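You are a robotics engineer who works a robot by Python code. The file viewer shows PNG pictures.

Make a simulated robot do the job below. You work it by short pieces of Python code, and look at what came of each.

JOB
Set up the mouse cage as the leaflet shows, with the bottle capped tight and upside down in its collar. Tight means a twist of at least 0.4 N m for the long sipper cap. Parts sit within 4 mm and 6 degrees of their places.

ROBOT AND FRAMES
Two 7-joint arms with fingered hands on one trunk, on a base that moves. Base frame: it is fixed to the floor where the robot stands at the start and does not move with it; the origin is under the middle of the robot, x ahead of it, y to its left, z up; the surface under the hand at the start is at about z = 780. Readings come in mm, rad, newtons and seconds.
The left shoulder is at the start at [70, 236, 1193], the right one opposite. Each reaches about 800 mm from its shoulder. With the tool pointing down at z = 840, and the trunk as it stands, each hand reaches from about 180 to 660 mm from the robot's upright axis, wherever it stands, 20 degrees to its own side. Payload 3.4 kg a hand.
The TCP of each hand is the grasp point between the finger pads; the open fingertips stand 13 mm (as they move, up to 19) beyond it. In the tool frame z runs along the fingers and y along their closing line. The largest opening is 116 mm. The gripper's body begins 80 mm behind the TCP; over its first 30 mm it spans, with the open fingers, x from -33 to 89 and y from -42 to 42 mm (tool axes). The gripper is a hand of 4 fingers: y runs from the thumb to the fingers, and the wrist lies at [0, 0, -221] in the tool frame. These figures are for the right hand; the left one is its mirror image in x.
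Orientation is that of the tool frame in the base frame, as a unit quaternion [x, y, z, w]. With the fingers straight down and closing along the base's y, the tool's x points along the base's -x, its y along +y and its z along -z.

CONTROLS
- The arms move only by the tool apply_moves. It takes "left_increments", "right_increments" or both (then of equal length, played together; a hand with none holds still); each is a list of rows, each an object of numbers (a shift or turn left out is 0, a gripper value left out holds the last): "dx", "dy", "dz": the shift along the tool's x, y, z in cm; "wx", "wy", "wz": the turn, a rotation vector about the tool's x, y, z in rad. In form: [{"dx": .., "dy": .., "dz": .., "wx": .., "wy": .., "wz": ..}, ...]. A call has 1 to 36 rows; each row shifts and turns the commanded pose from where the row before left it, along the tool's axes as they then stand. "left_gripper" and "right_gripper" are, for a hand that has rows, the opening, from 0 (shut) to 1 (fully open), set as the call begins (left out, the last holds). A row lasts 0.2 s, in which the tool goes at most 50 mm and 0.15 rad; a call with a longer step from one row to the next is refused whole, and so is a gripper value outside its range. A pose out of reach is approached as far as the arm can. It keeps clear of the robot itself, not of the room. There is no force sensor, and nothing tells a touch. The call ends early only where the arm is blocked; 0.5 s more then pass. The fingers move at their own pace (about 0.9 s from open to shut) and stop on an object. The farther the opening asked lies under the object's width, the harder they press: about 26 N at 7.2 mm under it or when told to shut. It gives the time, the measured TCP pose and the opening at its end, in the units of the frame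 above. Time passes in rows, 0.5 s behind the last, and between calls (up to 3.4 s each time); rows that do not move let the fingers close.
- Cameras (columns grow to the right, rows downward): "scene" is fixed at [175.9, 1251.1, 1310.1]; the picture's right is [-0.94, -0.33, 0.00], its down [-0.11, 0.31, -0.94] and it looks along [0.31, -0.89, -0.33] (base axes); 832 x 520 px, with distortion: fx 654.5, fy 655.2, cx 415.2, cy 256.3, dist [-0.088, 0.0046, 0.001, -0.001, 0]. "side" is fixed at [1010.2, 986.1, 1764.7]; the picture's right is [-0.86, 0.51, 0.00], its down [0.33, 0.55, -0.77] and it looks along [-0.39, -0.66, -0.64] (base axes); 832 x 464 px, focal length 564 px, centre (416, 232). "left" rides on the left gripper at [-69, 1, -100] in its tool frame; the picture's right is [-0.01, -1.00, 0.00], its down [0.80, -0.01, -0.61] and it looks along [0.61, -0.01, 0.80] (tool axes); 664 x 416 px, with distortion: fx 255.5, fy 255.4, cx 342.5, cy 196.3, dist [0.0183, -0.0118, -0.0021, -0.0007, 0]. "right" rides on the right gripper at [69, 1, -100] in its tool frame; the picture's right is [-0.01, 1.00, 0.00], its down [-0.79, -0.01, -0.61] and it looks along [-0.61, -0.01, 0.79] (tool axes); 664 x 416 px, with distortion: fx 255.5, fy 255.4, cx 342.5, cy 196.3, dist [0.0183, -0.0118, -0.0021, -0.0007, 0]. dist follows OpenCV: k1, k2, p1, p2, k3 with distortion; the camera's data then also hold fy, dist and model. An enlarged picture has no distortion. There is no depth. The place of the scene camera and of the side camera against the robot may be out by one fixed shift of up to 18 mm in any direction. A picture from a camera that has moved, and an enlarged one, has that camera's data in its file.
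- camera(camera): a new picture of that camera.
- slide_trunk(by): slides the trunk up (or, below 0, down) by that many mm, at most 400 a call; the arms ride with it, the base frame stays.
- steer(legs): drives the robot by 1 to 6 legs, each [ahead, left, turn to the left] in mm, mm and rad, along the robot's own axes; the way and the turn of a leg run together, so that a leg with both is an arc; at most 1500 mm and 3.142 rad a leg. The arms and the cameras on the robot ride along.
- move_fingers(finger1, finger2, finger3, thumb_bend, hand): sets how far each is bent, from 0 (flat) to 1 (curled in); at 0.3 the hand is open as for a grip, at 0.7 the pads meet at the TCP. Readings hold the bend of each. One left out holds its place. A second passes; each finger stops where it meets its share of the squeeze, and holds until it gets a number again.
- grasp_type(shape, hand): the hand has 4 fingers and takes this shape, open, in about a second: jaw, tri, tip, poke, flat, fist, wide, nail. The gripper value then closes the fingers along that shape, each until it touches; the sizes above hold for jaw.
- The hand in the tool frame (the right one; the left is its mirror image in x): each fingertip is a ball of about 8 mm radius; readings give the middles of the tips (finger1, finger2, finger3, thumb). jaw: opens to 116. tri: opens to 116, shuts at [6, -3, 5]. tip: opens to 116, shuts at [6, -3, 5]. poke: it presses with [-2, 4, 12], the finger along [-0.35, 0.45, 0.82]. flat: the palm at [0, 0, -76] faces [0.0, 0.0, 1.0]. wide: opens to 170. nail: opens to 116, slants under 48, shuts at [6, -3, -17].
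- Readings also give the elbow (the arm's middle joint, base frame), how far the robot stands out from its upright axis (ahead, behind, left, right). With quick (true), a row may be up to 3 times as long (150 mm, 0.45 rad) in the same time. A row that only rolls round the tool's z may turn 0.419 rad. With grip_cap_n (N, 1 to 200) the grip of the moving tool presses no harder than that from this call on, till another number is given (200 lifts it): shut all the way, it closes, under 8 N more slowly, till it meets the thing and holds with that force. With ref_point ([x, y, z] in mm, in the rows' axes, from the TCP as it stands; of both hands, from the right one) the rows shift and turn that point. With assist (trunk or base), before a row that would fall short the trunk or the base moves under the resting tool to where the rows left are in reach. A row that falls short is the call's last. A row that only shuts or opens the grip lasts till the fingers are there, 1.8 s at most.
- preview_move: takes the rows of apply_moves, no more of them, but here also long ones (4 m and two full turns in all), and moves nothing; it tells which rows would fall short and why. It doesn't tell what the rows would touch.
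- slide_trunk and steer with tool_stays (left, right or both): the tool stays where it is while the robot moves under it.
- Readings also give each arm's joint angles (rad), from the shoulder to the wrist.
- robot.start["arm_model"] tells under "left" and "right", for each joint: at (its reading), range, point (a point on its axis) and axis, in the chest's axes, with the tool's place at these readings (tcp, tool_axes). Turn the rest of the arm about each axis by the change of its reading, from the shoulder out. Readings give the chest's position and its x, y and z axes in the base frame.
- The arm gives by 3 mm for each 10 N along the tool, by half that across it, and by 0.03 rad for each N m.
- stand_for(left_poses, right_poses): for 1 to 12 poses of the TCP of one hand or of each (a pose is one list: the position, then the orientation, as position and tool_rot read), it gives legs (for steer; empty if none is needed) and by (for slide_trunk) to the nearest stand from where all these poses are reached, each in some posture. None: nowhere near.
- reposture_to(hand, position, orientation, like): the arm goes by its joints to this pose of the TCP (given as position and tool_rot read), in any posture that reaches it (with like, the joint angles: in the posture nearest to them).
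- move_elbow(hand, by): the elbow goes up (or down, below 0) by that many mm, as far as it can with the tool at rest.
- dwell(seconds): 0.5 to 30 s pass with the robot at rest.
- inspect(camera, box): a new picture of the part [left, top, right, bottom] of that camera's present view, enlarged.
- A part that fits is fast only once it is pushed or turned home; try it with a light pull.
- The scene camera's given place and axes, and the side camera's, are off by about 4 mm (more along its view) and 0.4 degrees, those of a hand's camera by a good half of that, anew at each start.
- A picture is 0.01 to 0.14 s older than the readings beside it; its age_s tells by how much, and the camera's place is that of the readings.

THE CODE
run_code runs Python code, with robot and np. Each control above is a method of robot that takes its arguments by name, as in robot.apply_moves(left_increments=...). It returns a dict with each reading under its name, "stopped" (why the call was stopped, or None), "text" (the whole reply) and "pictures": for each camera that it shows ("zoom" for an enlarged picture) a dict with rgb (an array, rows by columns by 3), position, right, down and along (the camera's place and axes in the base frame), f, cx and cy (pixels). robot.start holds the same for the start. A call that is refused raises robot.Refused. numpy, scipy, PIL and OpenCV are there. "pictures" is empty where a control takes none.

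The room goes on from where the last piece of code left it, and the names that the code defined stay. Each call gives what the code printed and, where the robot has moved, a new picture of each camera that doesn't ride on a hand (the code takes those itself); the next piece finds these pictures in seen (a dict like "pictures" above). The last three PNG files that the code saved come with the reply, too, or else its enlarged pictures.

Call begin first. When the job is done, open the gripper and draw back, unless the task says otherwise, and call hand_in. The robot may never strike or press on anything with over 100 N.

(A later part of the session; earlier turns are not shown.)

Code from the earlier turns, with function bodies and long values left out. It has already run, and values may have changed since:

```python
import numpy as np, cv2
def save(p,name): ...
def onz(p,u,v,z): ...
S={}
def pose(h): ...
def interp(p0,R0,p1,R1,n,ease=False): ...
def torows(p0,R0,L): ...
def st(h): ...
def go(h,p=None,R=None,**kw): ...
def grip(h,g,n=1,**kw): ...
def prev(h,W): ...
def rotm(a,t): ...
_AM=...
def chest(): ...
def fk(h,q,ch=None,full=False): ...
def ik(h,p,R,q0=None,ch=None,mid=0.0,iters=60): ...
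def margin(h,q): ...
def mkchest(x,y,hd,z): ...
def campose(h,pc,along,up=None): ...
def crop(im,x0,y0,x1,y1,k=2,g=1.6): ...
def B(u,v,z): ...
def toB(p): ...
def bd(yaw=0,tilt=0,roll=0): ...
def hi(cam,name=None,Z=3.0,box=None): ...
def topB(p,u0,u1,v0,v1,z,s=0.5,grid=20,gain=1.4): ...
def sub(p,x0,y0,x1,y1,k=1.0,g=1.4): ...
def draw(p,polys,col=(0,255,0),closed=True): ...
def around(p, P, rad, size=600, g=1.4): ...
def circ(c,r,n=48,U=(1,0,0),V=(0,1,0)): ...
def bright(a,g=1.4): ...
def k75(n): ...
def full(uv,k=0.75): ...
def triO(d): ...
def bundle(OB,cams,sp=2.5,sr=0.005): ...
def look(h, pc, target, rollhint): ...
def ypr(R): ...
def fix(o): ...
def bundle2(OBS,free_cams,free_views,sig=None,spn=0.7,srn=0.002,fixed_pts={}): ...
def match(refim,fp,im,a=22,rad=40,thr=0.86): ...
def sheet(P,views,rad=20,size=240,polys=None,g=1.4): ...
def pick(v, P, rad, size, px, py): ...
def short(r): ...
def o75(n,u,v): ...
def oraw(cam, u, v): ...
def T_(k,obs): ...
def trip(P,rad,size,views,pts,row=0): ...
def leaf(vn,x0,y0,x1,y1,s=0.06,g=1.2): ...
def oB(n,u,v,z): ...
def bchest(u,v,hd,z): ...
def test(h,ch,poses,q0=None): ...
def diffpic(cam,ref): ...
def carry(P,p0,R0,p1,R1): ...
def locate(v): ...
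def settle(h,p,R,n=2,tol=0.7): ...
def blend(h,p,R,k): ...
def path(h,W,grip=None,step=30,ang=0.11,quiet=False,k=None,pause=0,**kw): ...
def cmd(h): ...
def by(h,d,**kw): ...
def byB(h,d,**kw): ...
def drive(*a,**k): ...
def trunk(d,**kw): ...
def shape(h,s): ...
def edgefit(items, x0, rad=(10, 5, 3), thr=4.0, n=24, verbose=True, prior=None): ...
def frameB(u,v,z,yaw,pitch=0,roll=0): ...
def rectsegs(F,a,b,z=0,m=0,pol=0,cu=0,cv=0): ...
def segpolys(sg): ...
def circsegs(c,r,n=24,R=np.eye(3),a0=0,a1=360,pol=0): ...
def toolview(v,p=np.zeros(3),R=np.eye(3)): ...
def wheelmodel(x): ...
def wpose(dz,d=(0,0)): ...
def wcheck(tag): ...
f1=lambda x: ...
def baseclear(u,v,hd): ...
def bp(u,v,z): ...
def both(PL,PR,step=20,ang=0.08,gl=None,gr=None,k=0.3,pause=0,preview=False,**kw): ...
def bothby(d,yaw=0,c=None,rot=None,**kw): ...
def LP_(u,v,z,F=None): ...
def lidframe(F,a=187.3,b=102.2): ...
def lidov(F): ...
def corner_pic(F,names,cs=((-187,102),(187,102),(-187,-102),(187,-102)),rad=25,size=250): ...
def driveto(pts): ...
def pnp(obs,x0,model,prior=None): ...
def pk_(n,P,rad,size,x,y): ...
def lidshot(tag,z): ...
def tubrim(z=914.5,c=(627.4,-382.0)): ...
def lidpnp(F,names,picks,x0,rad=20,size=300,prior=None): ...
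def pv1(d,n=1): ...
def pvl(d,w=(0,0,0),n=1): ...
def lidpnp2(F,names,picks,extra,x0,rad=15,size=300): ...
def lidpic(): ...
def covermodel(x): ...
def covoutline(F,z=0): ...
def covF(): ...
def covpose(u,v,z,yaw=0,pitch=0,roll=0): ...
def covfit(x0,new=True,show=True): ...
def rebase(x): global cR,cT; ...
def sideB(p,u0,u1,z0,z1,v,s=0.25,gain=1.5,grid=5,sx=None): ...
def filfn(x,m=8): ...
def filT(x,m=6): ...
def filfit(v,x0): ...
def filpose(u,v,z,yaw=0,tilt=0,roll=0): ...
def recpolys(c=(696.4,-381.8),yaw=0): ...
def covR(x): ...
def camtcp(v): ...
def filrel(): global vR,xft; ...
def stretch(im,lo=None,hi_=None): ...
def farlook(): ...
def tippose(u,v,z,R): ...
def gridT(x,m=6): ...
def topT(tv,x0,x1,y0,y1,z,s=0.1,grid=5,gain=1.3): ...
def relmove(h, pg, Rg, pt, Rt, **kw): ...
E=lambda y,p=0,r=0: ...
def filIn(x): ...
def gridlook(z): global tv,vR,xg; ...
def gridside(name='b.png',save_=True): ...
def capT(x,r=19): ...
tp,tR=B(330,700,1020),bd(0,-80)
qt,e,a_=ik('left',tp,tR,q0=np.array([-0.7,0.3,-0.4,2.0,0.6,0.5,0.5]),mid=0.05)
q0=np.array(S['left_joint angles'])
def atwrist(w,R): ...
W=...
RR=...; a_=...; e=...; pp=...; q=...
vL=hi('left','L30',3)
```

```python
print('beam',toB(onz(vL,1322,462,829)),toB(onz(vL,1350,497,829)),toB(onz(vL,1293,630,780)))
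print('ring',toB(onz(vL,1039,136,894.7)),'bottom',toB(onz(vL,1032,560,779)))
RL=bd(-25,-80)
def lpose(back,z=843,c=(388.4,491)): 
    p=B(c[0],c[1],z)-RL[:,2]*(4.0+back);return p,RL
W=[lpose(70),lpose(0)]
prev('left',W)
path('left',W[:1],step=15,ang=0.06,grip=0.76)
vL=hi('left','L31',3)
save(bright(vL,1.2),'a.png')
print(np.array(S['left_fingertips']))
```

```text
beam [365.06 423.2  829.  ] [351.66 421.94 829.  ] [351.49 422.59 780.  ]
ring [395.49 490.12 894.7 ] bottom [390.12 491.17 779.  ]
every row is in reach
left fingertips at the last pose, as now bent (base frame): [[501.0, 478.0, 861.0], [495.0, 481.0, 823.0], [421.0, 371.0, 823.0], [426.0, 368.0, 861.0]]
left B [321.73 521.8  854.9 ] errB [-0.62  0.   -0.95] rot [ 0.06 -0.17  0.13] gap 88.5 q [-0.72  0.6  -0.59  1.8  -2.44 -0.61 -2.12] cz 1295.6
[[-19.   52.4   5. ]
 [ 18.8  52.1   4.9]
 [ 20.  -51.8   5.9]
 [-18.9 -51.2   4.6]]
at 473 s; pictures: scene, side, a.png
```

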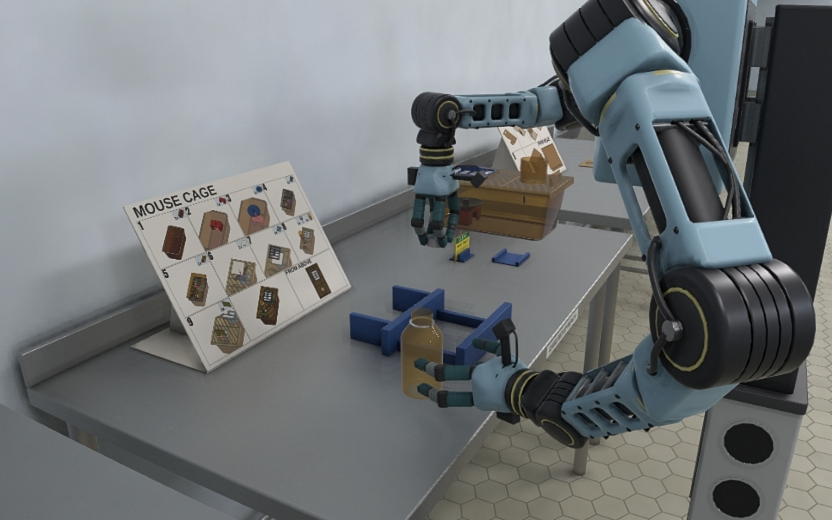

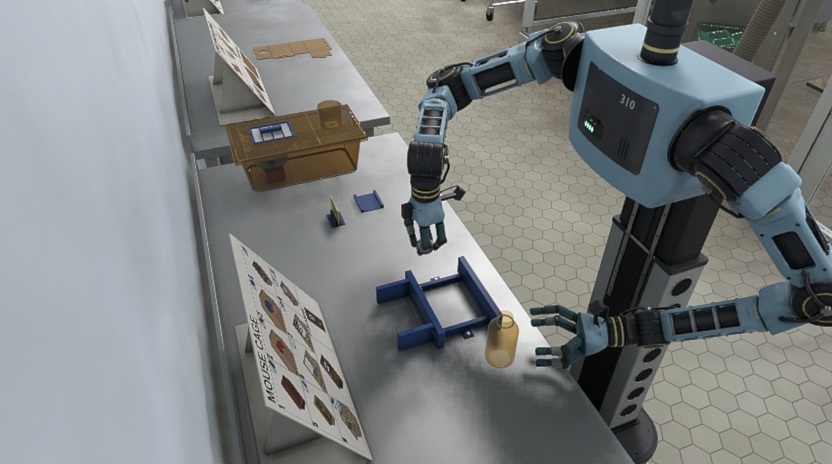

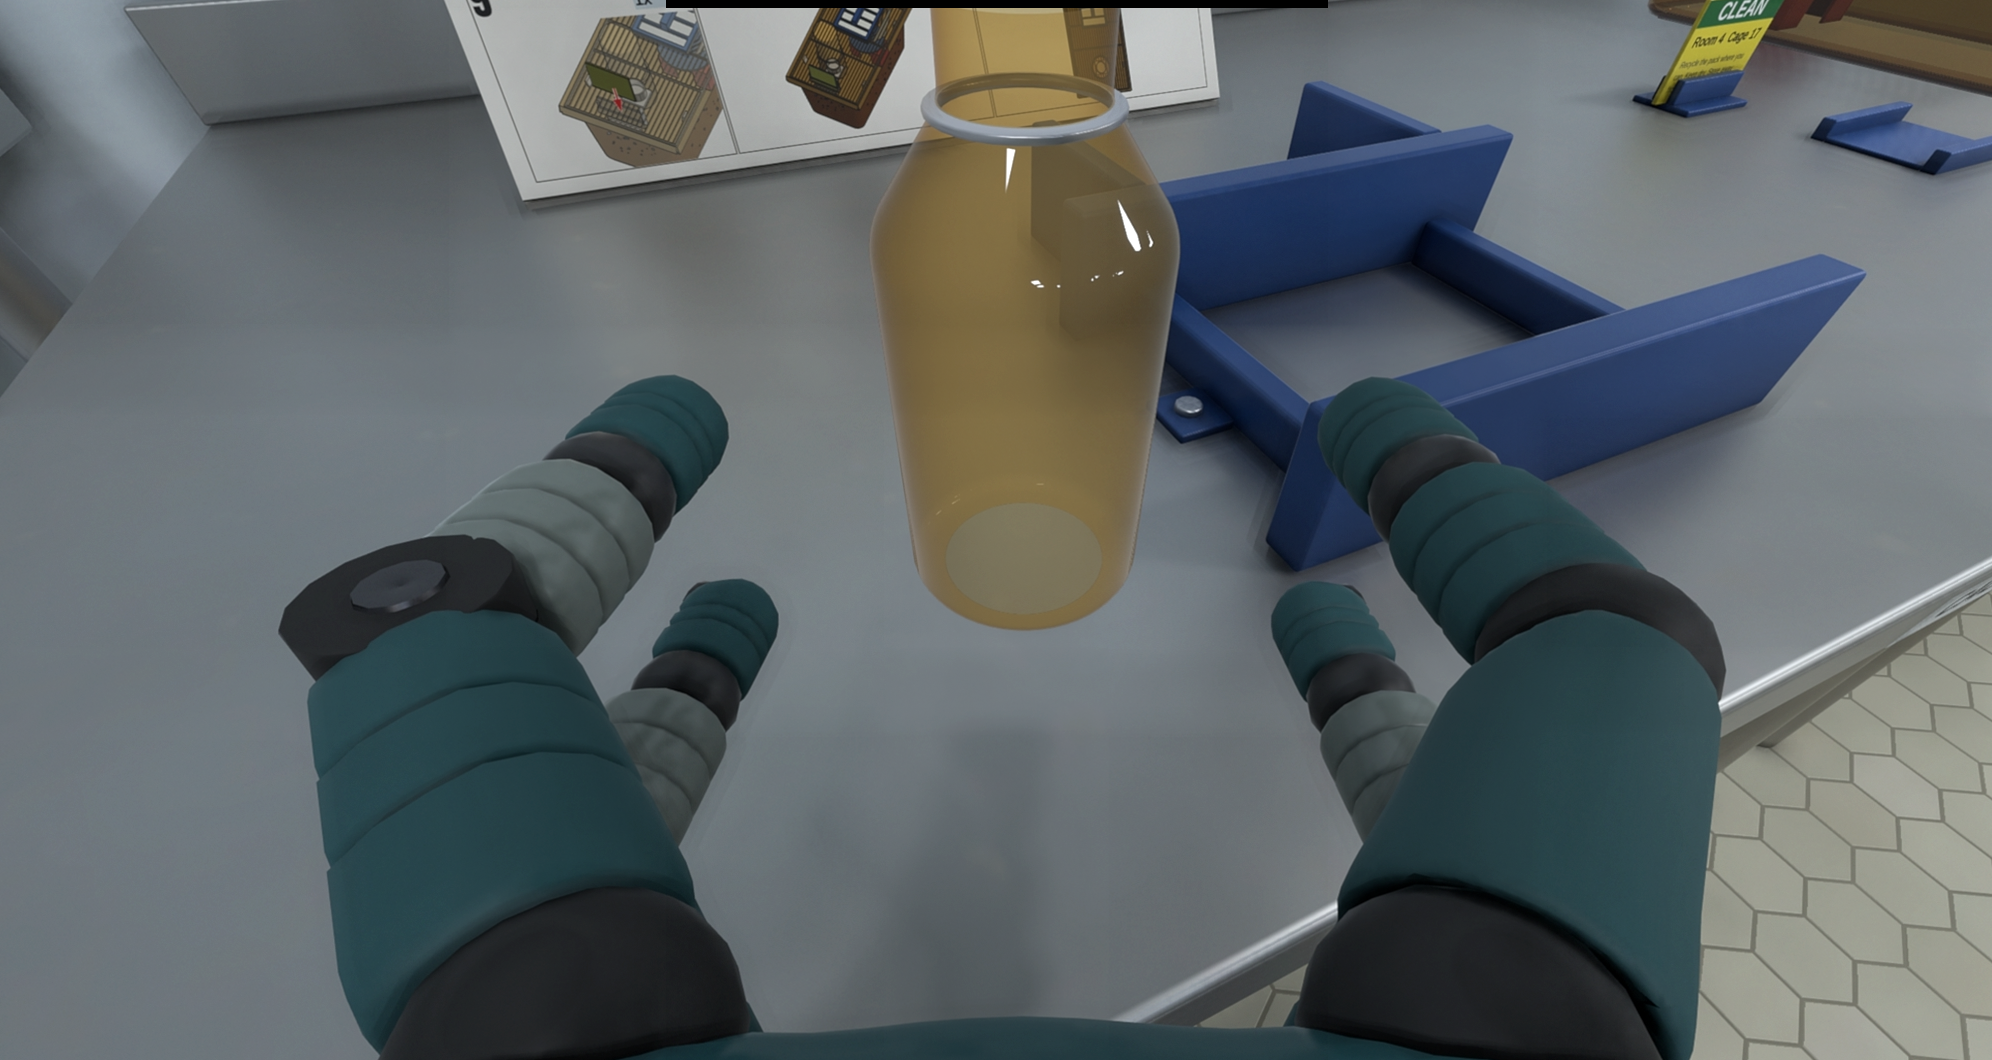

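```python
path('left',[lpose(25),lpose(-0.8)],step=10)
vL=hi('left','L32',3)
save(bright(vL,1.2),'a.png')
vs=hi('scene','sc_bot',6,[380,290,500,420]);vd=hi('side','sd_bot',6,[465,295,560,385])
a=around(vs,B(388,492,846),90,900,1.3);b=around(vd,B(388,492,846),90,900,1.3)
p,R=pose('left');tips=[p+R@t for t in np.array(S['left_fingertips'])]
print(toB(np.array(tips)))
save(np.hstack([draw(a,[t[None] for t in tips])['rgb'],draw(b,[t[None] for t in tips])['rgb']]),'b.png')
```

```text
left B [384.97 492.18 842.7 ] errB [-0.57 -0.15 -0.86] rot [ 0.13 -0.18  0.04] gap 88.5 q [-0.52  0.47 -0.61  1.69 -2.42 -0.48 -2.14] cz 1295.6
[[414.48 536.18 860.74]
 [408.43 538.8  823.52]
 [365.3  444.28 821.81]
 [370.4  442.43 860.35]]
at 475 s; pictures: scene, side, a.png, b.png
```

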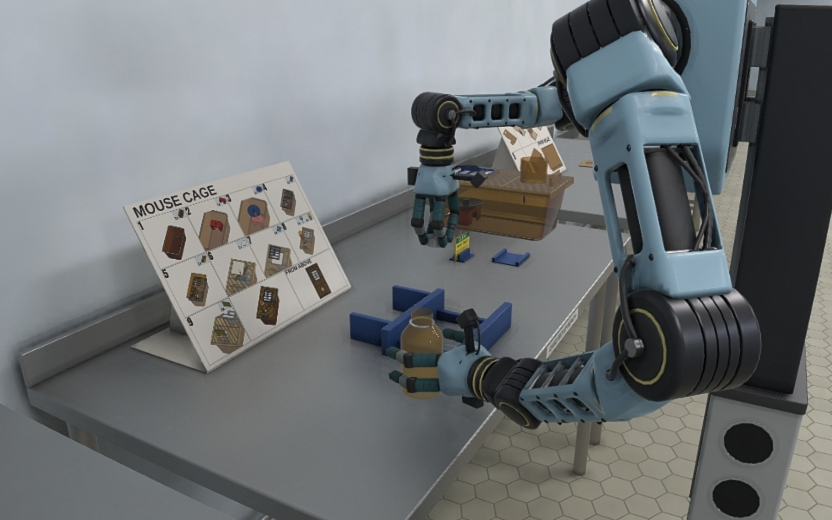

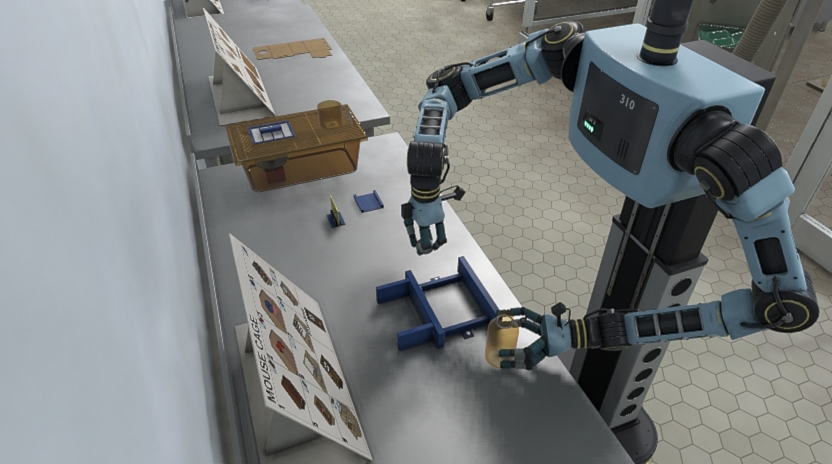

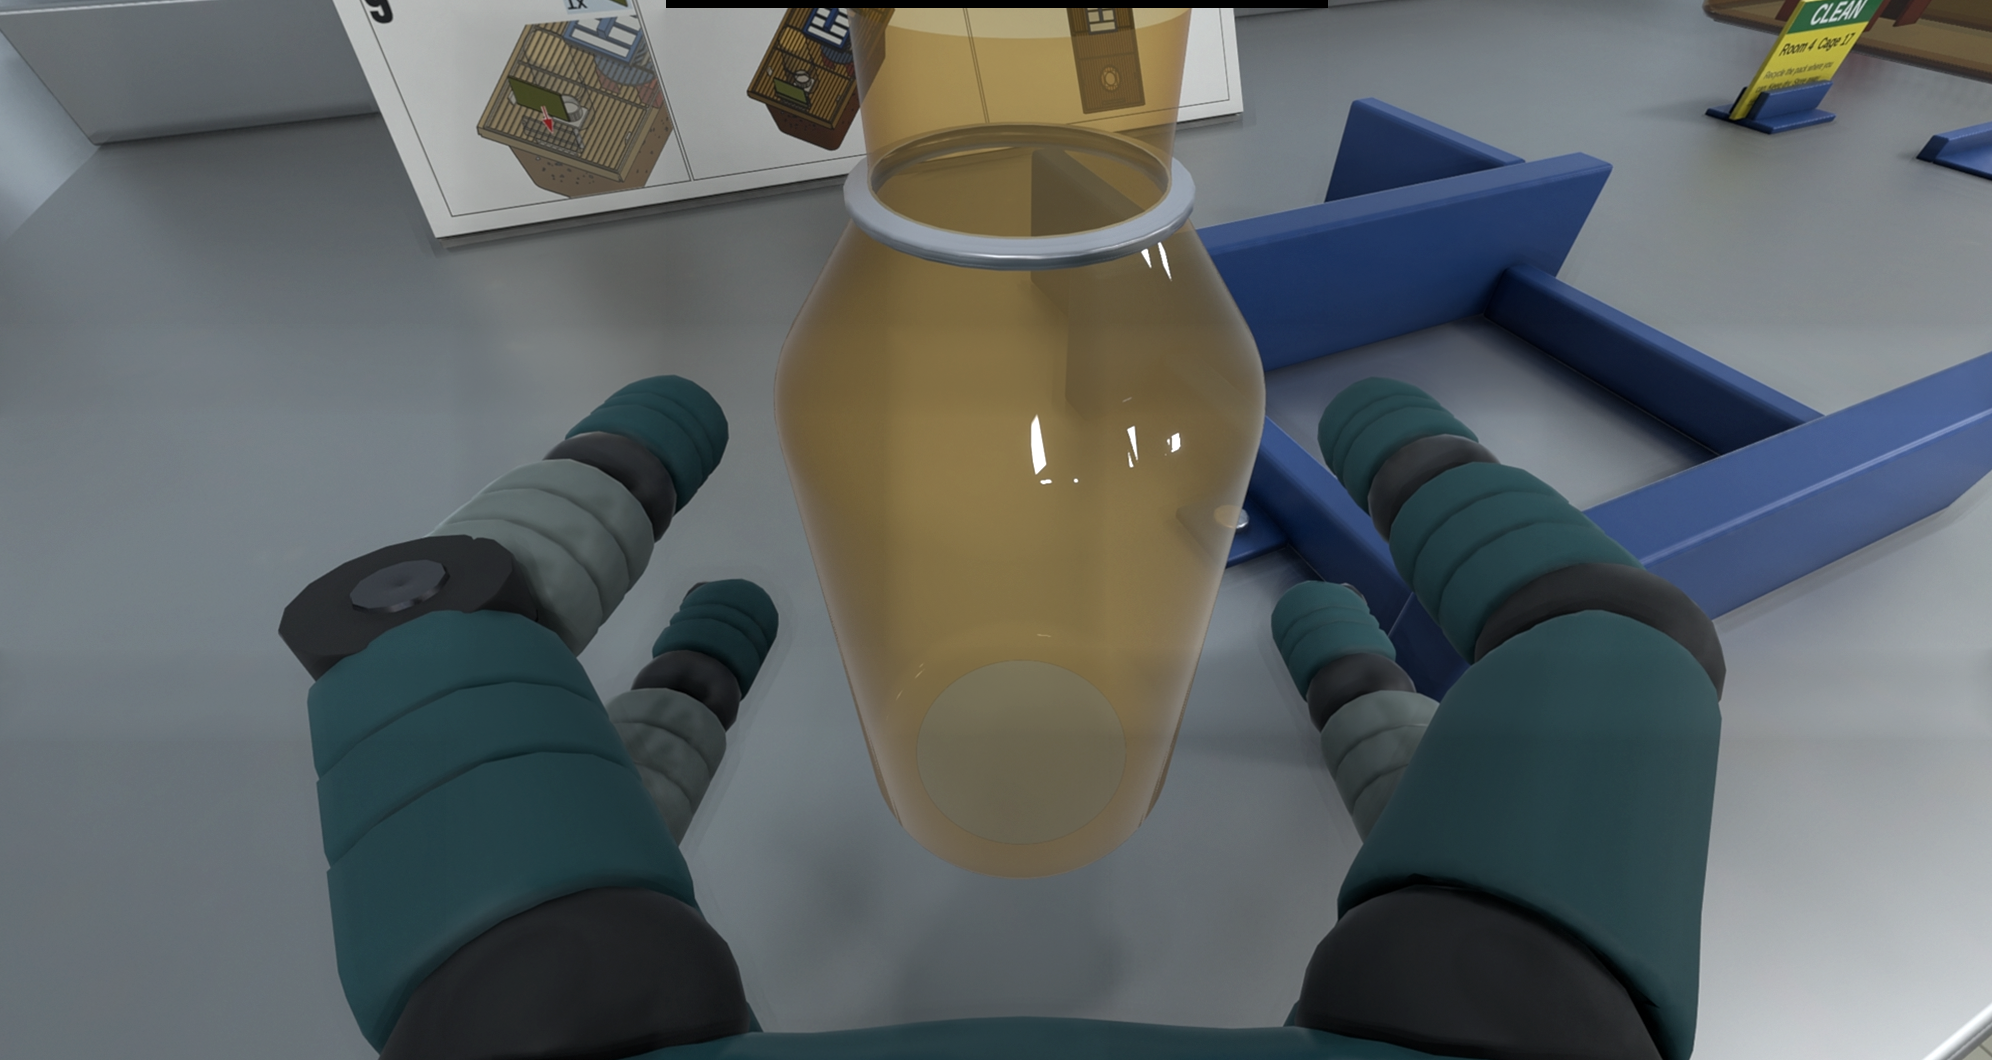

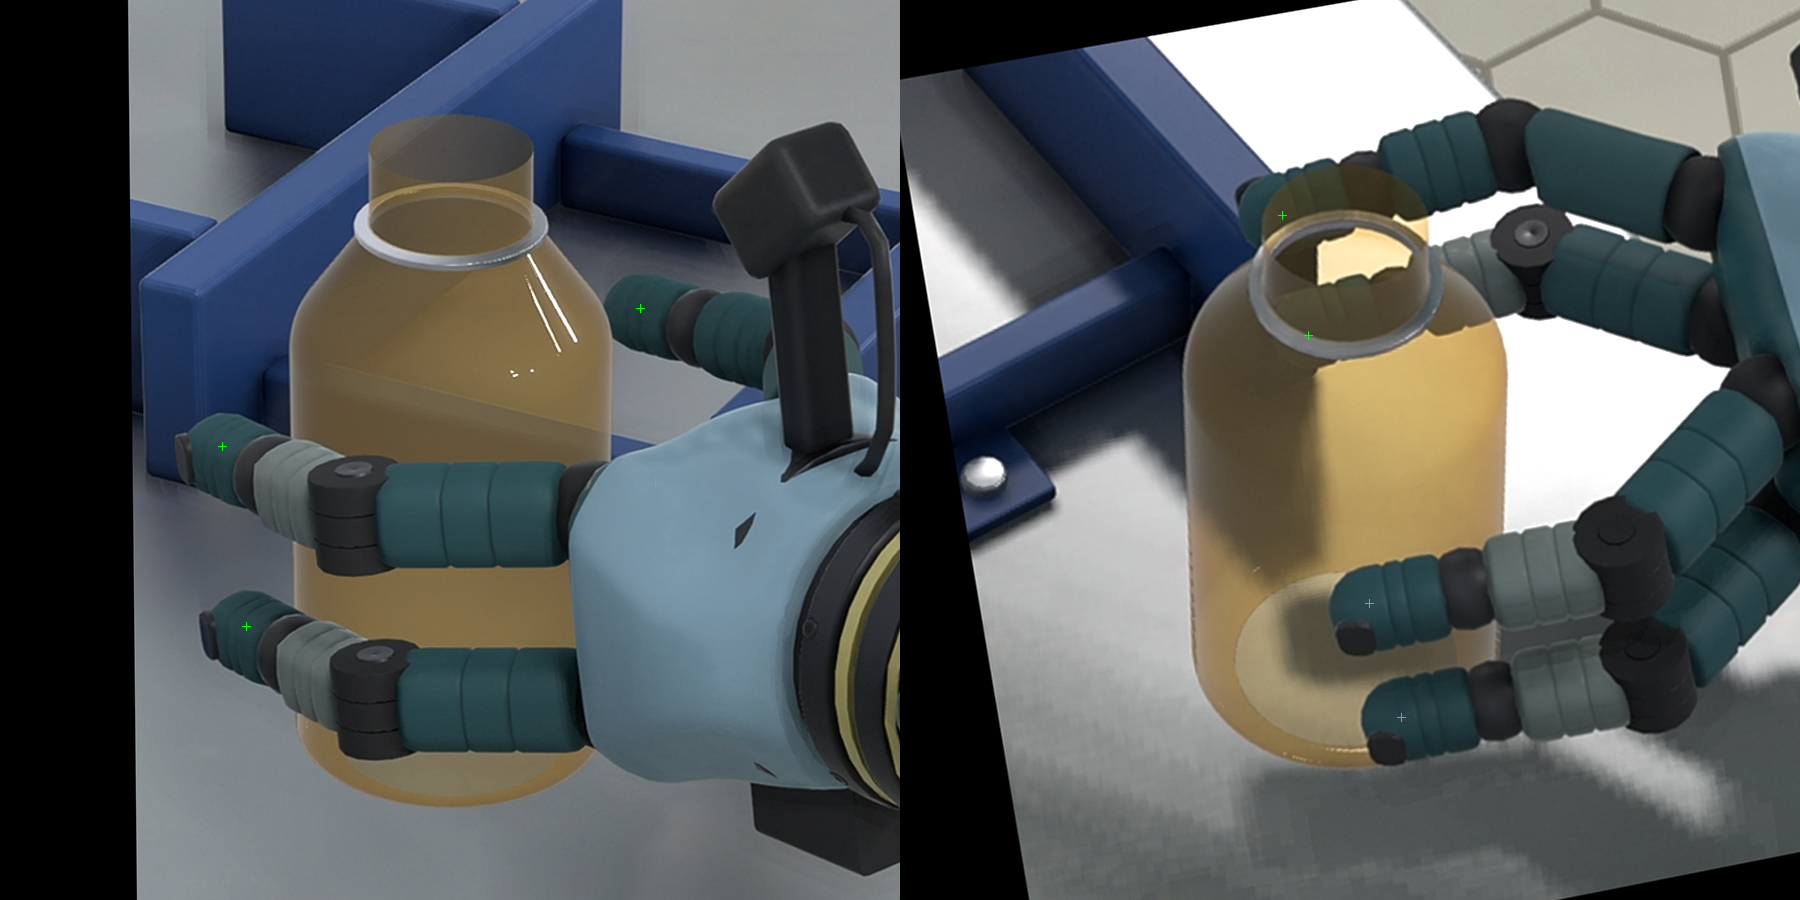

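```python
grip('left',0.62,1,grip_cap_n=7)
grip('left',0.3,3,grip_cap_n=7)
grip('left',0.0,3,grip_cap_n=26)
print(np.array(S['left_fingertips']))
def botviews(P=(388,491,880),rad=60,size=900):
    vs=hi('scene','sc_bot',6,[370,270,480,410]);vd=hi('side','sd_bot',6,[460,285,550,380])
    return around(vs,B(*P),rad,size,1.3),around(vd,B(*P),rad,size,1.3)
a,b=botviews((388,491,846),80,1000)
save(np.hstack([draw(a,[circ(B(388.34,490.88,911.4),15.9),circ(B(388.4,491,778.5),23)])['rgb'],draw(b,[circ(B(388.34,490.88,911.4),15.9),circ(B(388.4,491,778.5),23)])['rgb']]),'b.png')
vL=hi('left','L33',3)
save(bright(vL,1.2),'a.png')
```

```text
left p [457.7 425.5 842.6] ypr [-34.65 -80.12   0.73] gap 71.9 q [-0.52  0.47 -0.61  1.69 -2.42 -0.48 -2.14] bend [0.45, 0.46, 0.45, 0.45] chestz 1296.9
left p [457.6 425.5 842.7] ypr [-34.52 -80.04   0.58] gap 56.9 q [-0.52  0.47 -0.61  1.7  -2.42 -0.47 -2.14] bend [0.5, 0.5, 0.5, 0.5] chestz 1296.9
left p [457.4 425.6 842.9] ypr [-34.52 -80.04   0.58] gap 54.7 q [-0.52  0.47 -0.61  1.7  -2.42 -0.47 -2.14] bend [0.51, 0.51, 0.5, 0.5] chestz 1296.9
[[-19.   35.2   4.7]
 [ 18.7  36.8   4.5]
 [ 19.1 -35.6   4.2]
 [-19.  -34.8   4.2]]
at 479 s; pictures: scene, side, b.png, a.png
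```

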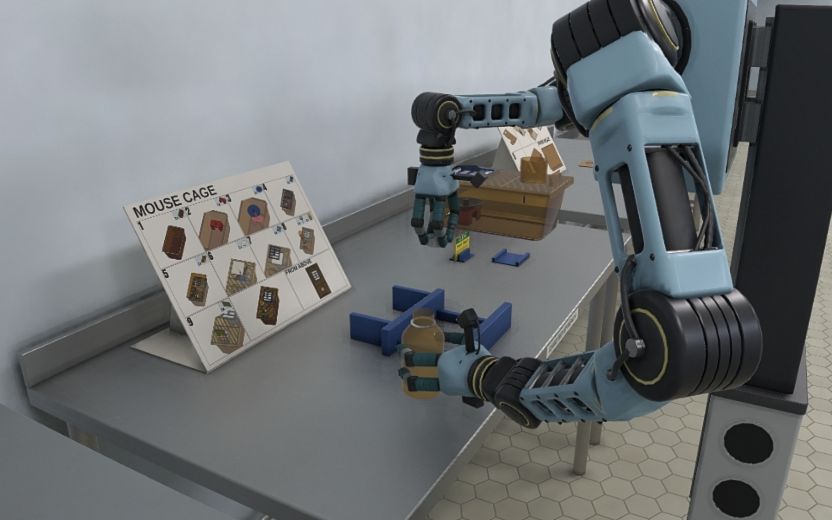

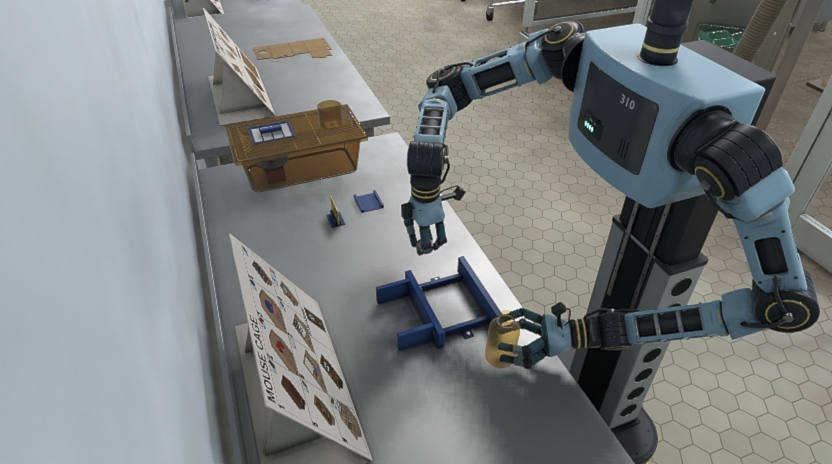

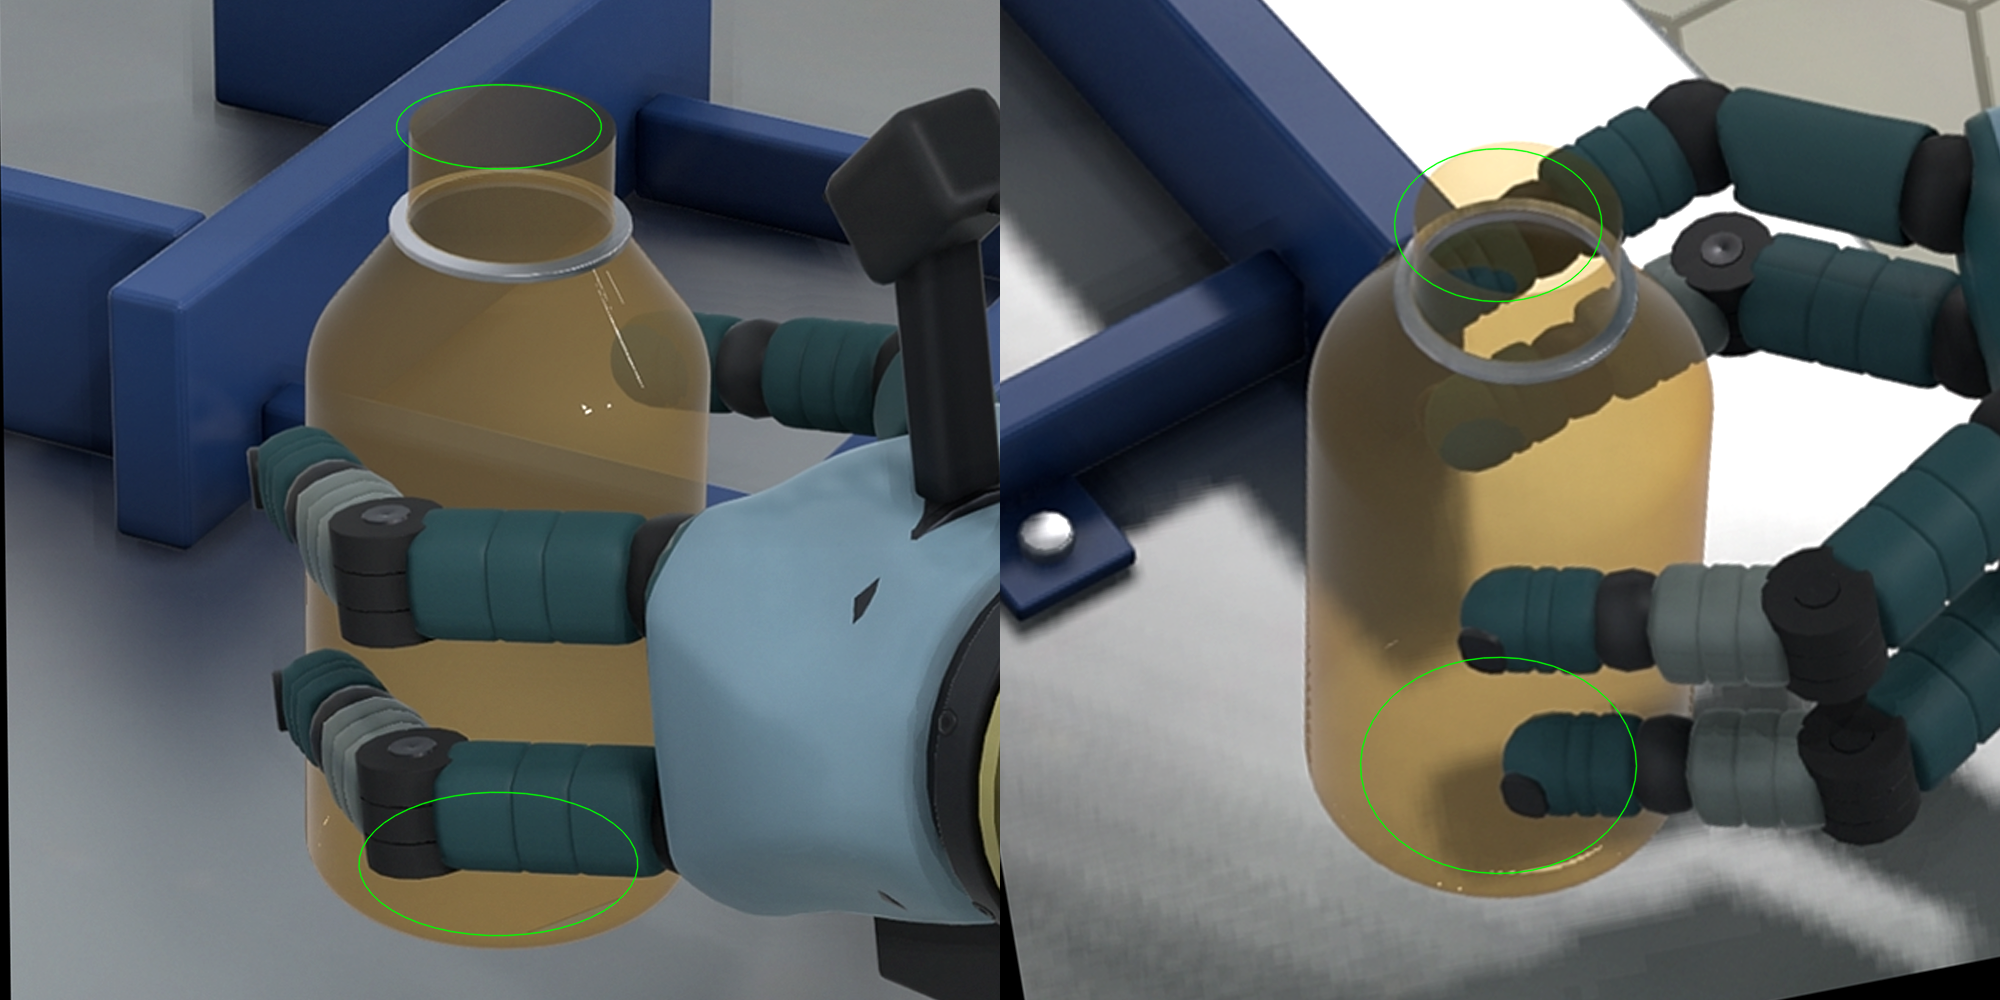

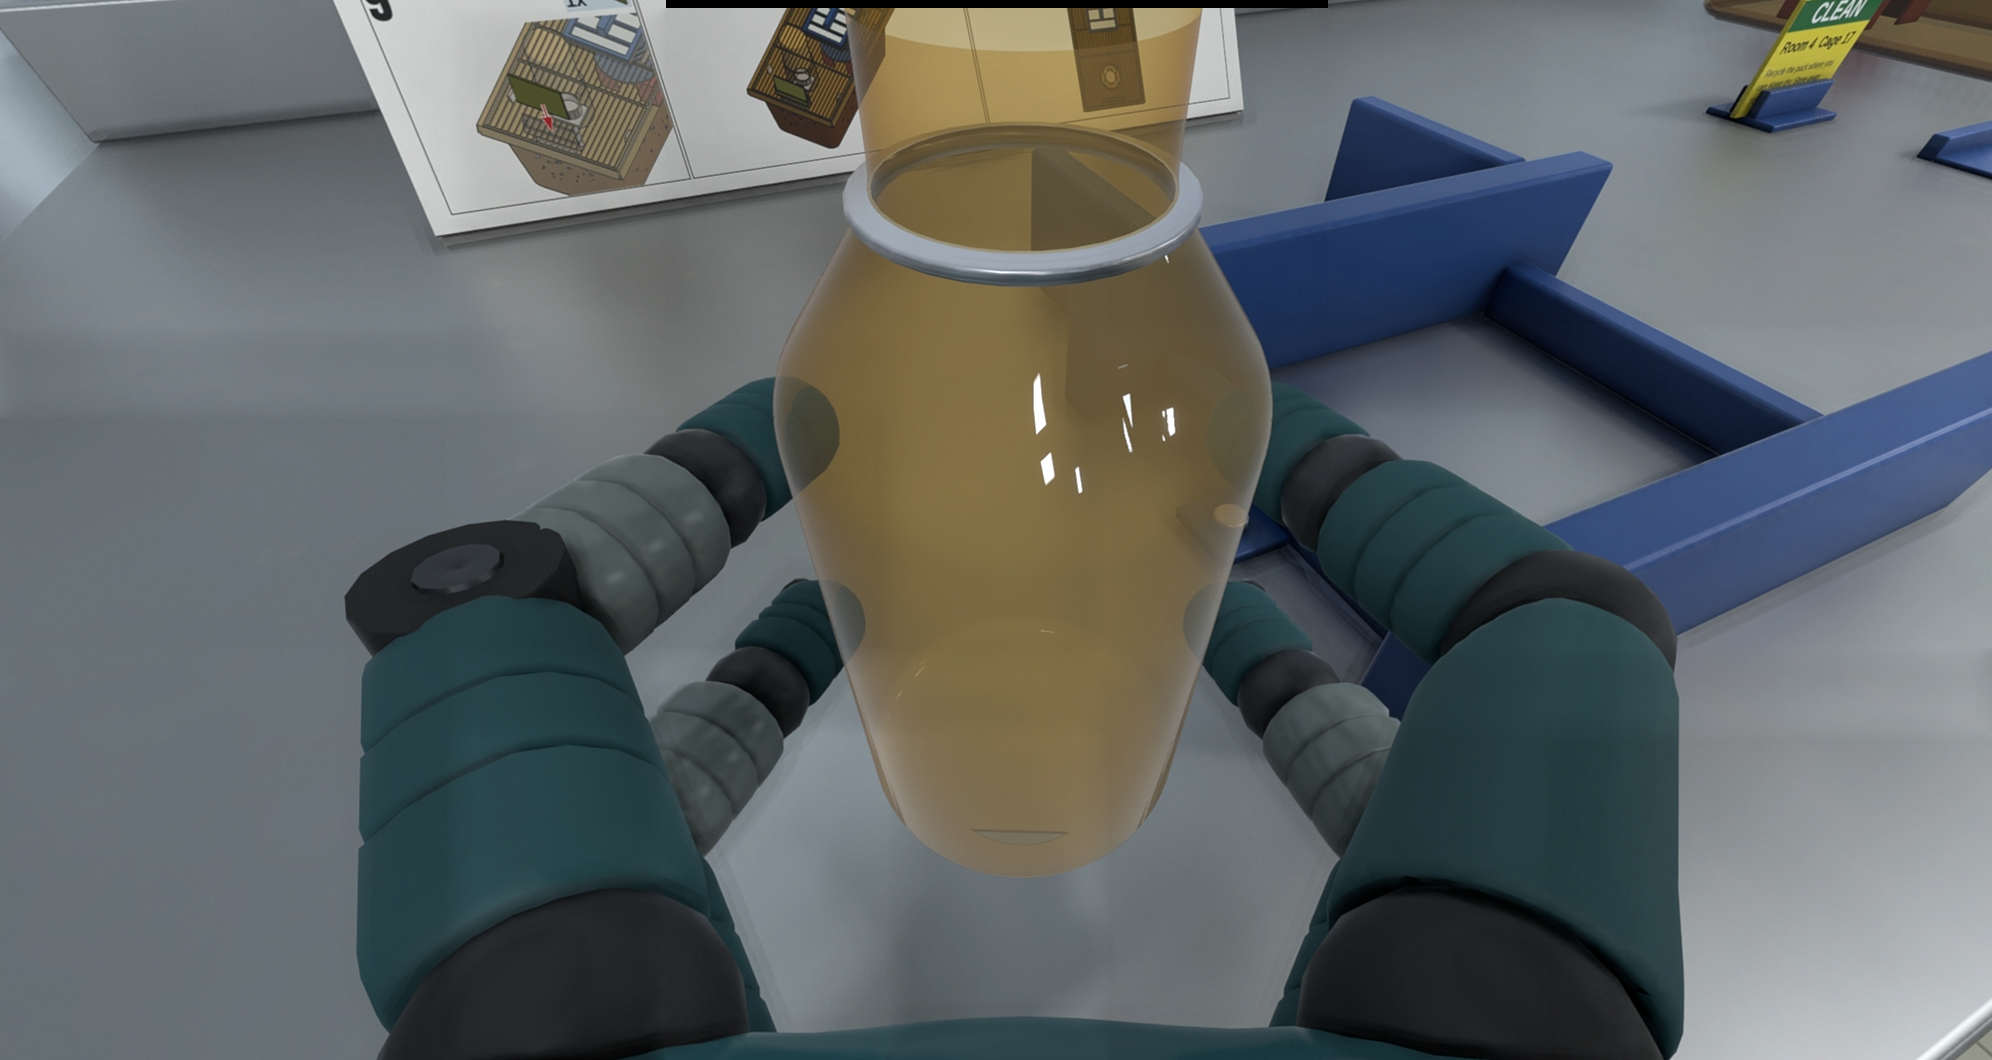

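```python
grip('left',0.5,2,grip_cap_n=7)
grip('left',0.68,2)
RL=bd(-25,-89)
W=[lpose(-0.5,z=843.5)]
prev('left',W)
path('left',W,step=5,ang=0.03)
a,b=botviews((388,491,846),80,1000)
X,e=None,None
save(np.hstack([draw(a,[circ(B(388.34,490.88,911.4),15.9),circ(B(388.4,491,778.5),23)])['rgb'],draw(b,[circ(B(388.34,490.88,911.4),15.9),circ(B(388.4,491,778.5),23)])['rgb']]),'b.png')
p,R=pose('left');print(toB(np.array([p+R@t for t in np.array(S['left_fingertips'])])))
```

```text
left p [457.6 425.5 842.7] ypr [-34.52 -80.04   0.58] gap 59.2 q [-0.52  0.47 -0.61  1.7  -2.42 -0.47 -2.14] bend [0.49, 0.49, 0.49, 0.49] chestz 1296.9
left p [457.7 425.5 842.6] ypr [-35.   -80.02   0.99] gap 78.8 q [-0.52  0.47 -0.61  1.7  -2.42 -0.48 -2.14] bend [0.43, 0.42, 0.42, 0.43] chestz 1296.9
every row is in reach
left fingertips at the last pose, as now bent (base frame): [[490.0, 463.0, 863.0], [489.0, 463.0, 825.0], [435.0, 383.0, 825.0], [435.0, 384.0, 863.0]]
left B [386.63 491.33 843.8 ] errB [ 1.4  -1.15  0.24] rot [-0.08 -0.22  0.1 ] gap 78.8 q [-0.41  0.48 -0.72  1.52 -2.51 -0.74 -2.  ] cz 1296.9
[[411.65 532.3  862.24]
 [411.46 532.62 824.55]
 [371.28 445.1  824.61]
 [370.54 446.09 862.93]]
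at 484 s; pictures: scene, side, b.png
```

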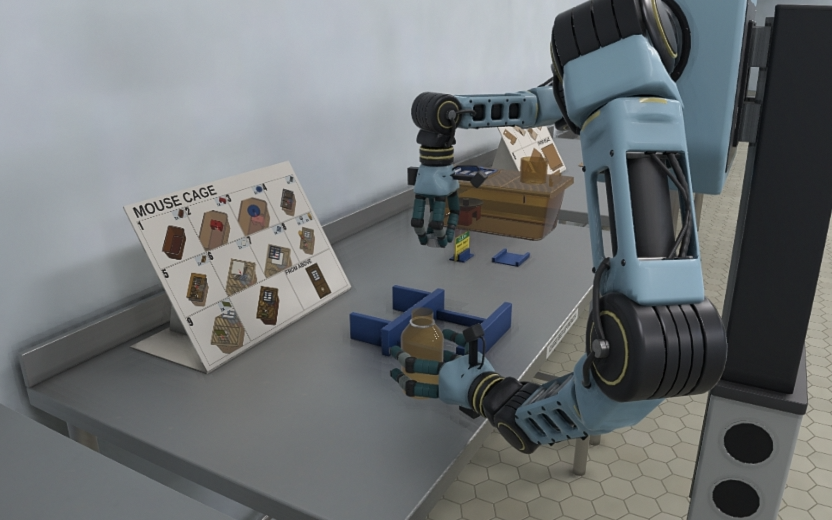

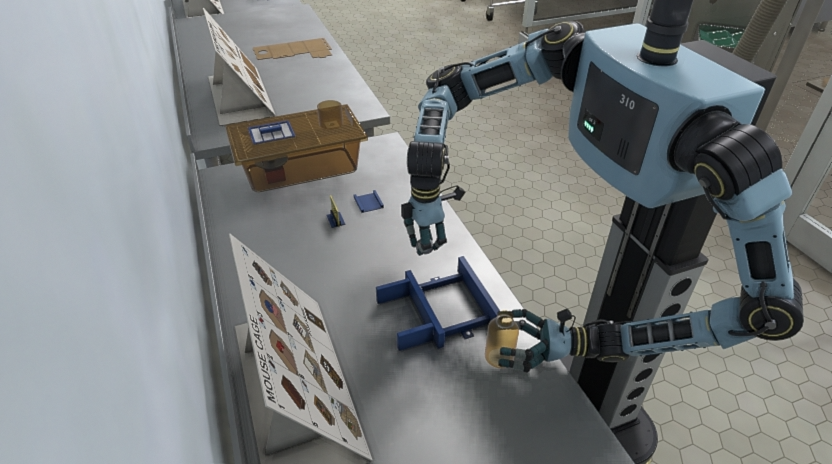

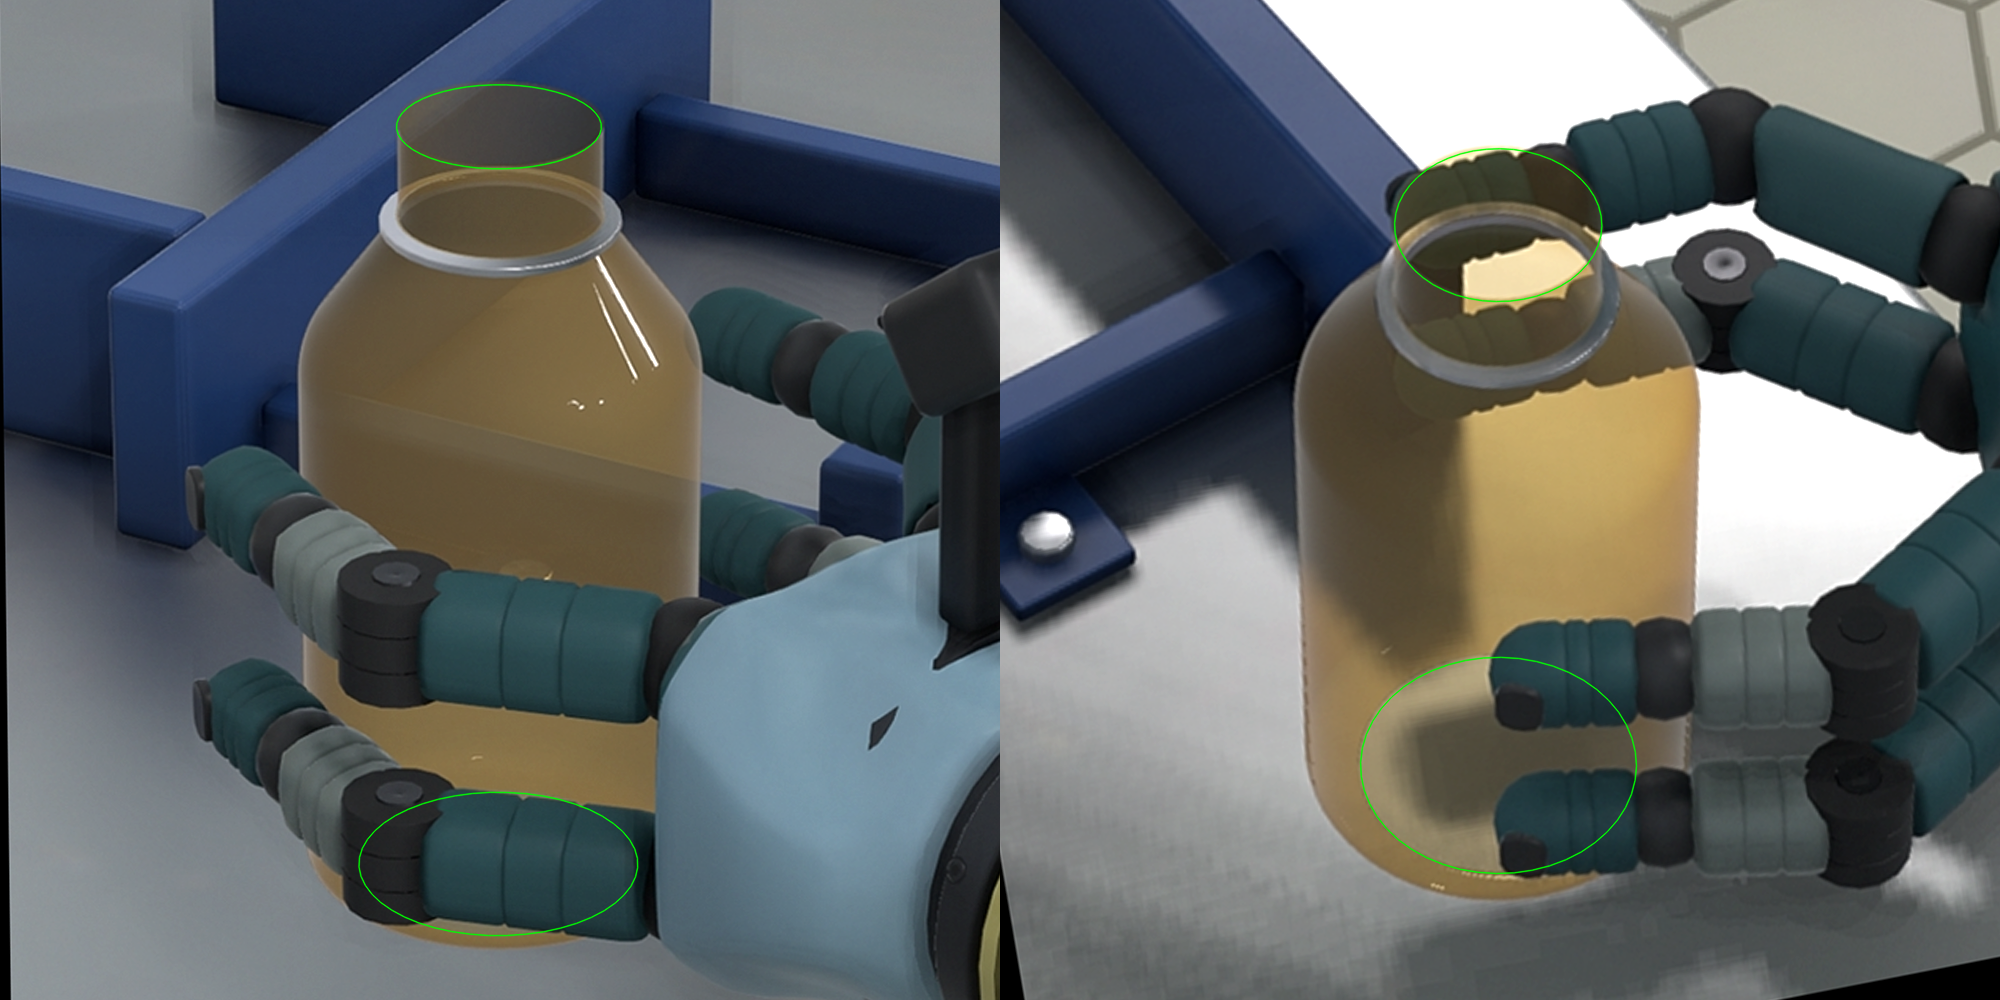

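```python
by('left',-RL[:,2]*1.5,k=0,quiet=True)
grip('left',0.3,3,grip_cap_n=7)
grip('left',0.0,3,grip_cap_n=26)
print(np.array(S['left_fingertips']))
def neckfit(x0,views,r=15.9):
    def fn(x):
        c=B(*x[:3]);t=np.radians(np.arange(0,360,20))
        return [(c+r*np.array([np.cos(a-0.12),np.sin(a-0.12),0])/np.cos(0.08),c+r*np.array([np.cos(a+0.12),np.sin(a+0.12),0])/np.cos(0.08),0) for a in t]
    return edgefit([(v_,fn) for v_ in views],x0,rad=(10,5,3),n=4,thr=2.0)
a,b=botviews((388,491,846),80,1000)
xn=neckfit([388.34,490.88,911.4],[a,b])
save(np.hstack([draw(a,[circ(B(*xn),15.9)])['rgb'],draw(b,[circ(B(*xn),15.9)])['rgb']]),'b.png')
W=[(B(440,400,975),bd(120)),(B(388.4,491,975),bd(200)),(B(388.4,491,975),bd(310))]
prev('right',W)
```

```text
left p [457.7 425.9 843.6] ypr [-36.92 -89.05   3.05] gap 57.4 q [-0.41  0.48 -0.72  1.52 -2.51 -0.74 -2.  ] bend [0.49, 0.49, 0.51, 0.5] chestz 1296.9
left p [457.7 425.9 843.6] ypr [-38.83 -89.13   4.78] gap 55.1 q [-0.41  0.48 -0.72  1.52 -2.51 -0.74 -2.  ] bend [0.49, 0.5, 0.52, 0.5] chestz 1296.9
[[-19.9  38.1   5.5]
 [ 19.8  38.    5.6]
 [ 18.8 -34.9   4.3]
 [-19.4 -34.3   4.2]]
fit [388.4  493.54 911.96] n [64, 57] med 0.7402753946769856
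every row is in reach
right fingertips at the last pose, as now bent (base frame): [[462.0, 446.0, 973.0], [483.0, 414.0, 973.0], [459.0, 400.0, 973.0], [439.0, 431.0, 973.0]]
at 488 s; pictures: scene, side, b.png
```

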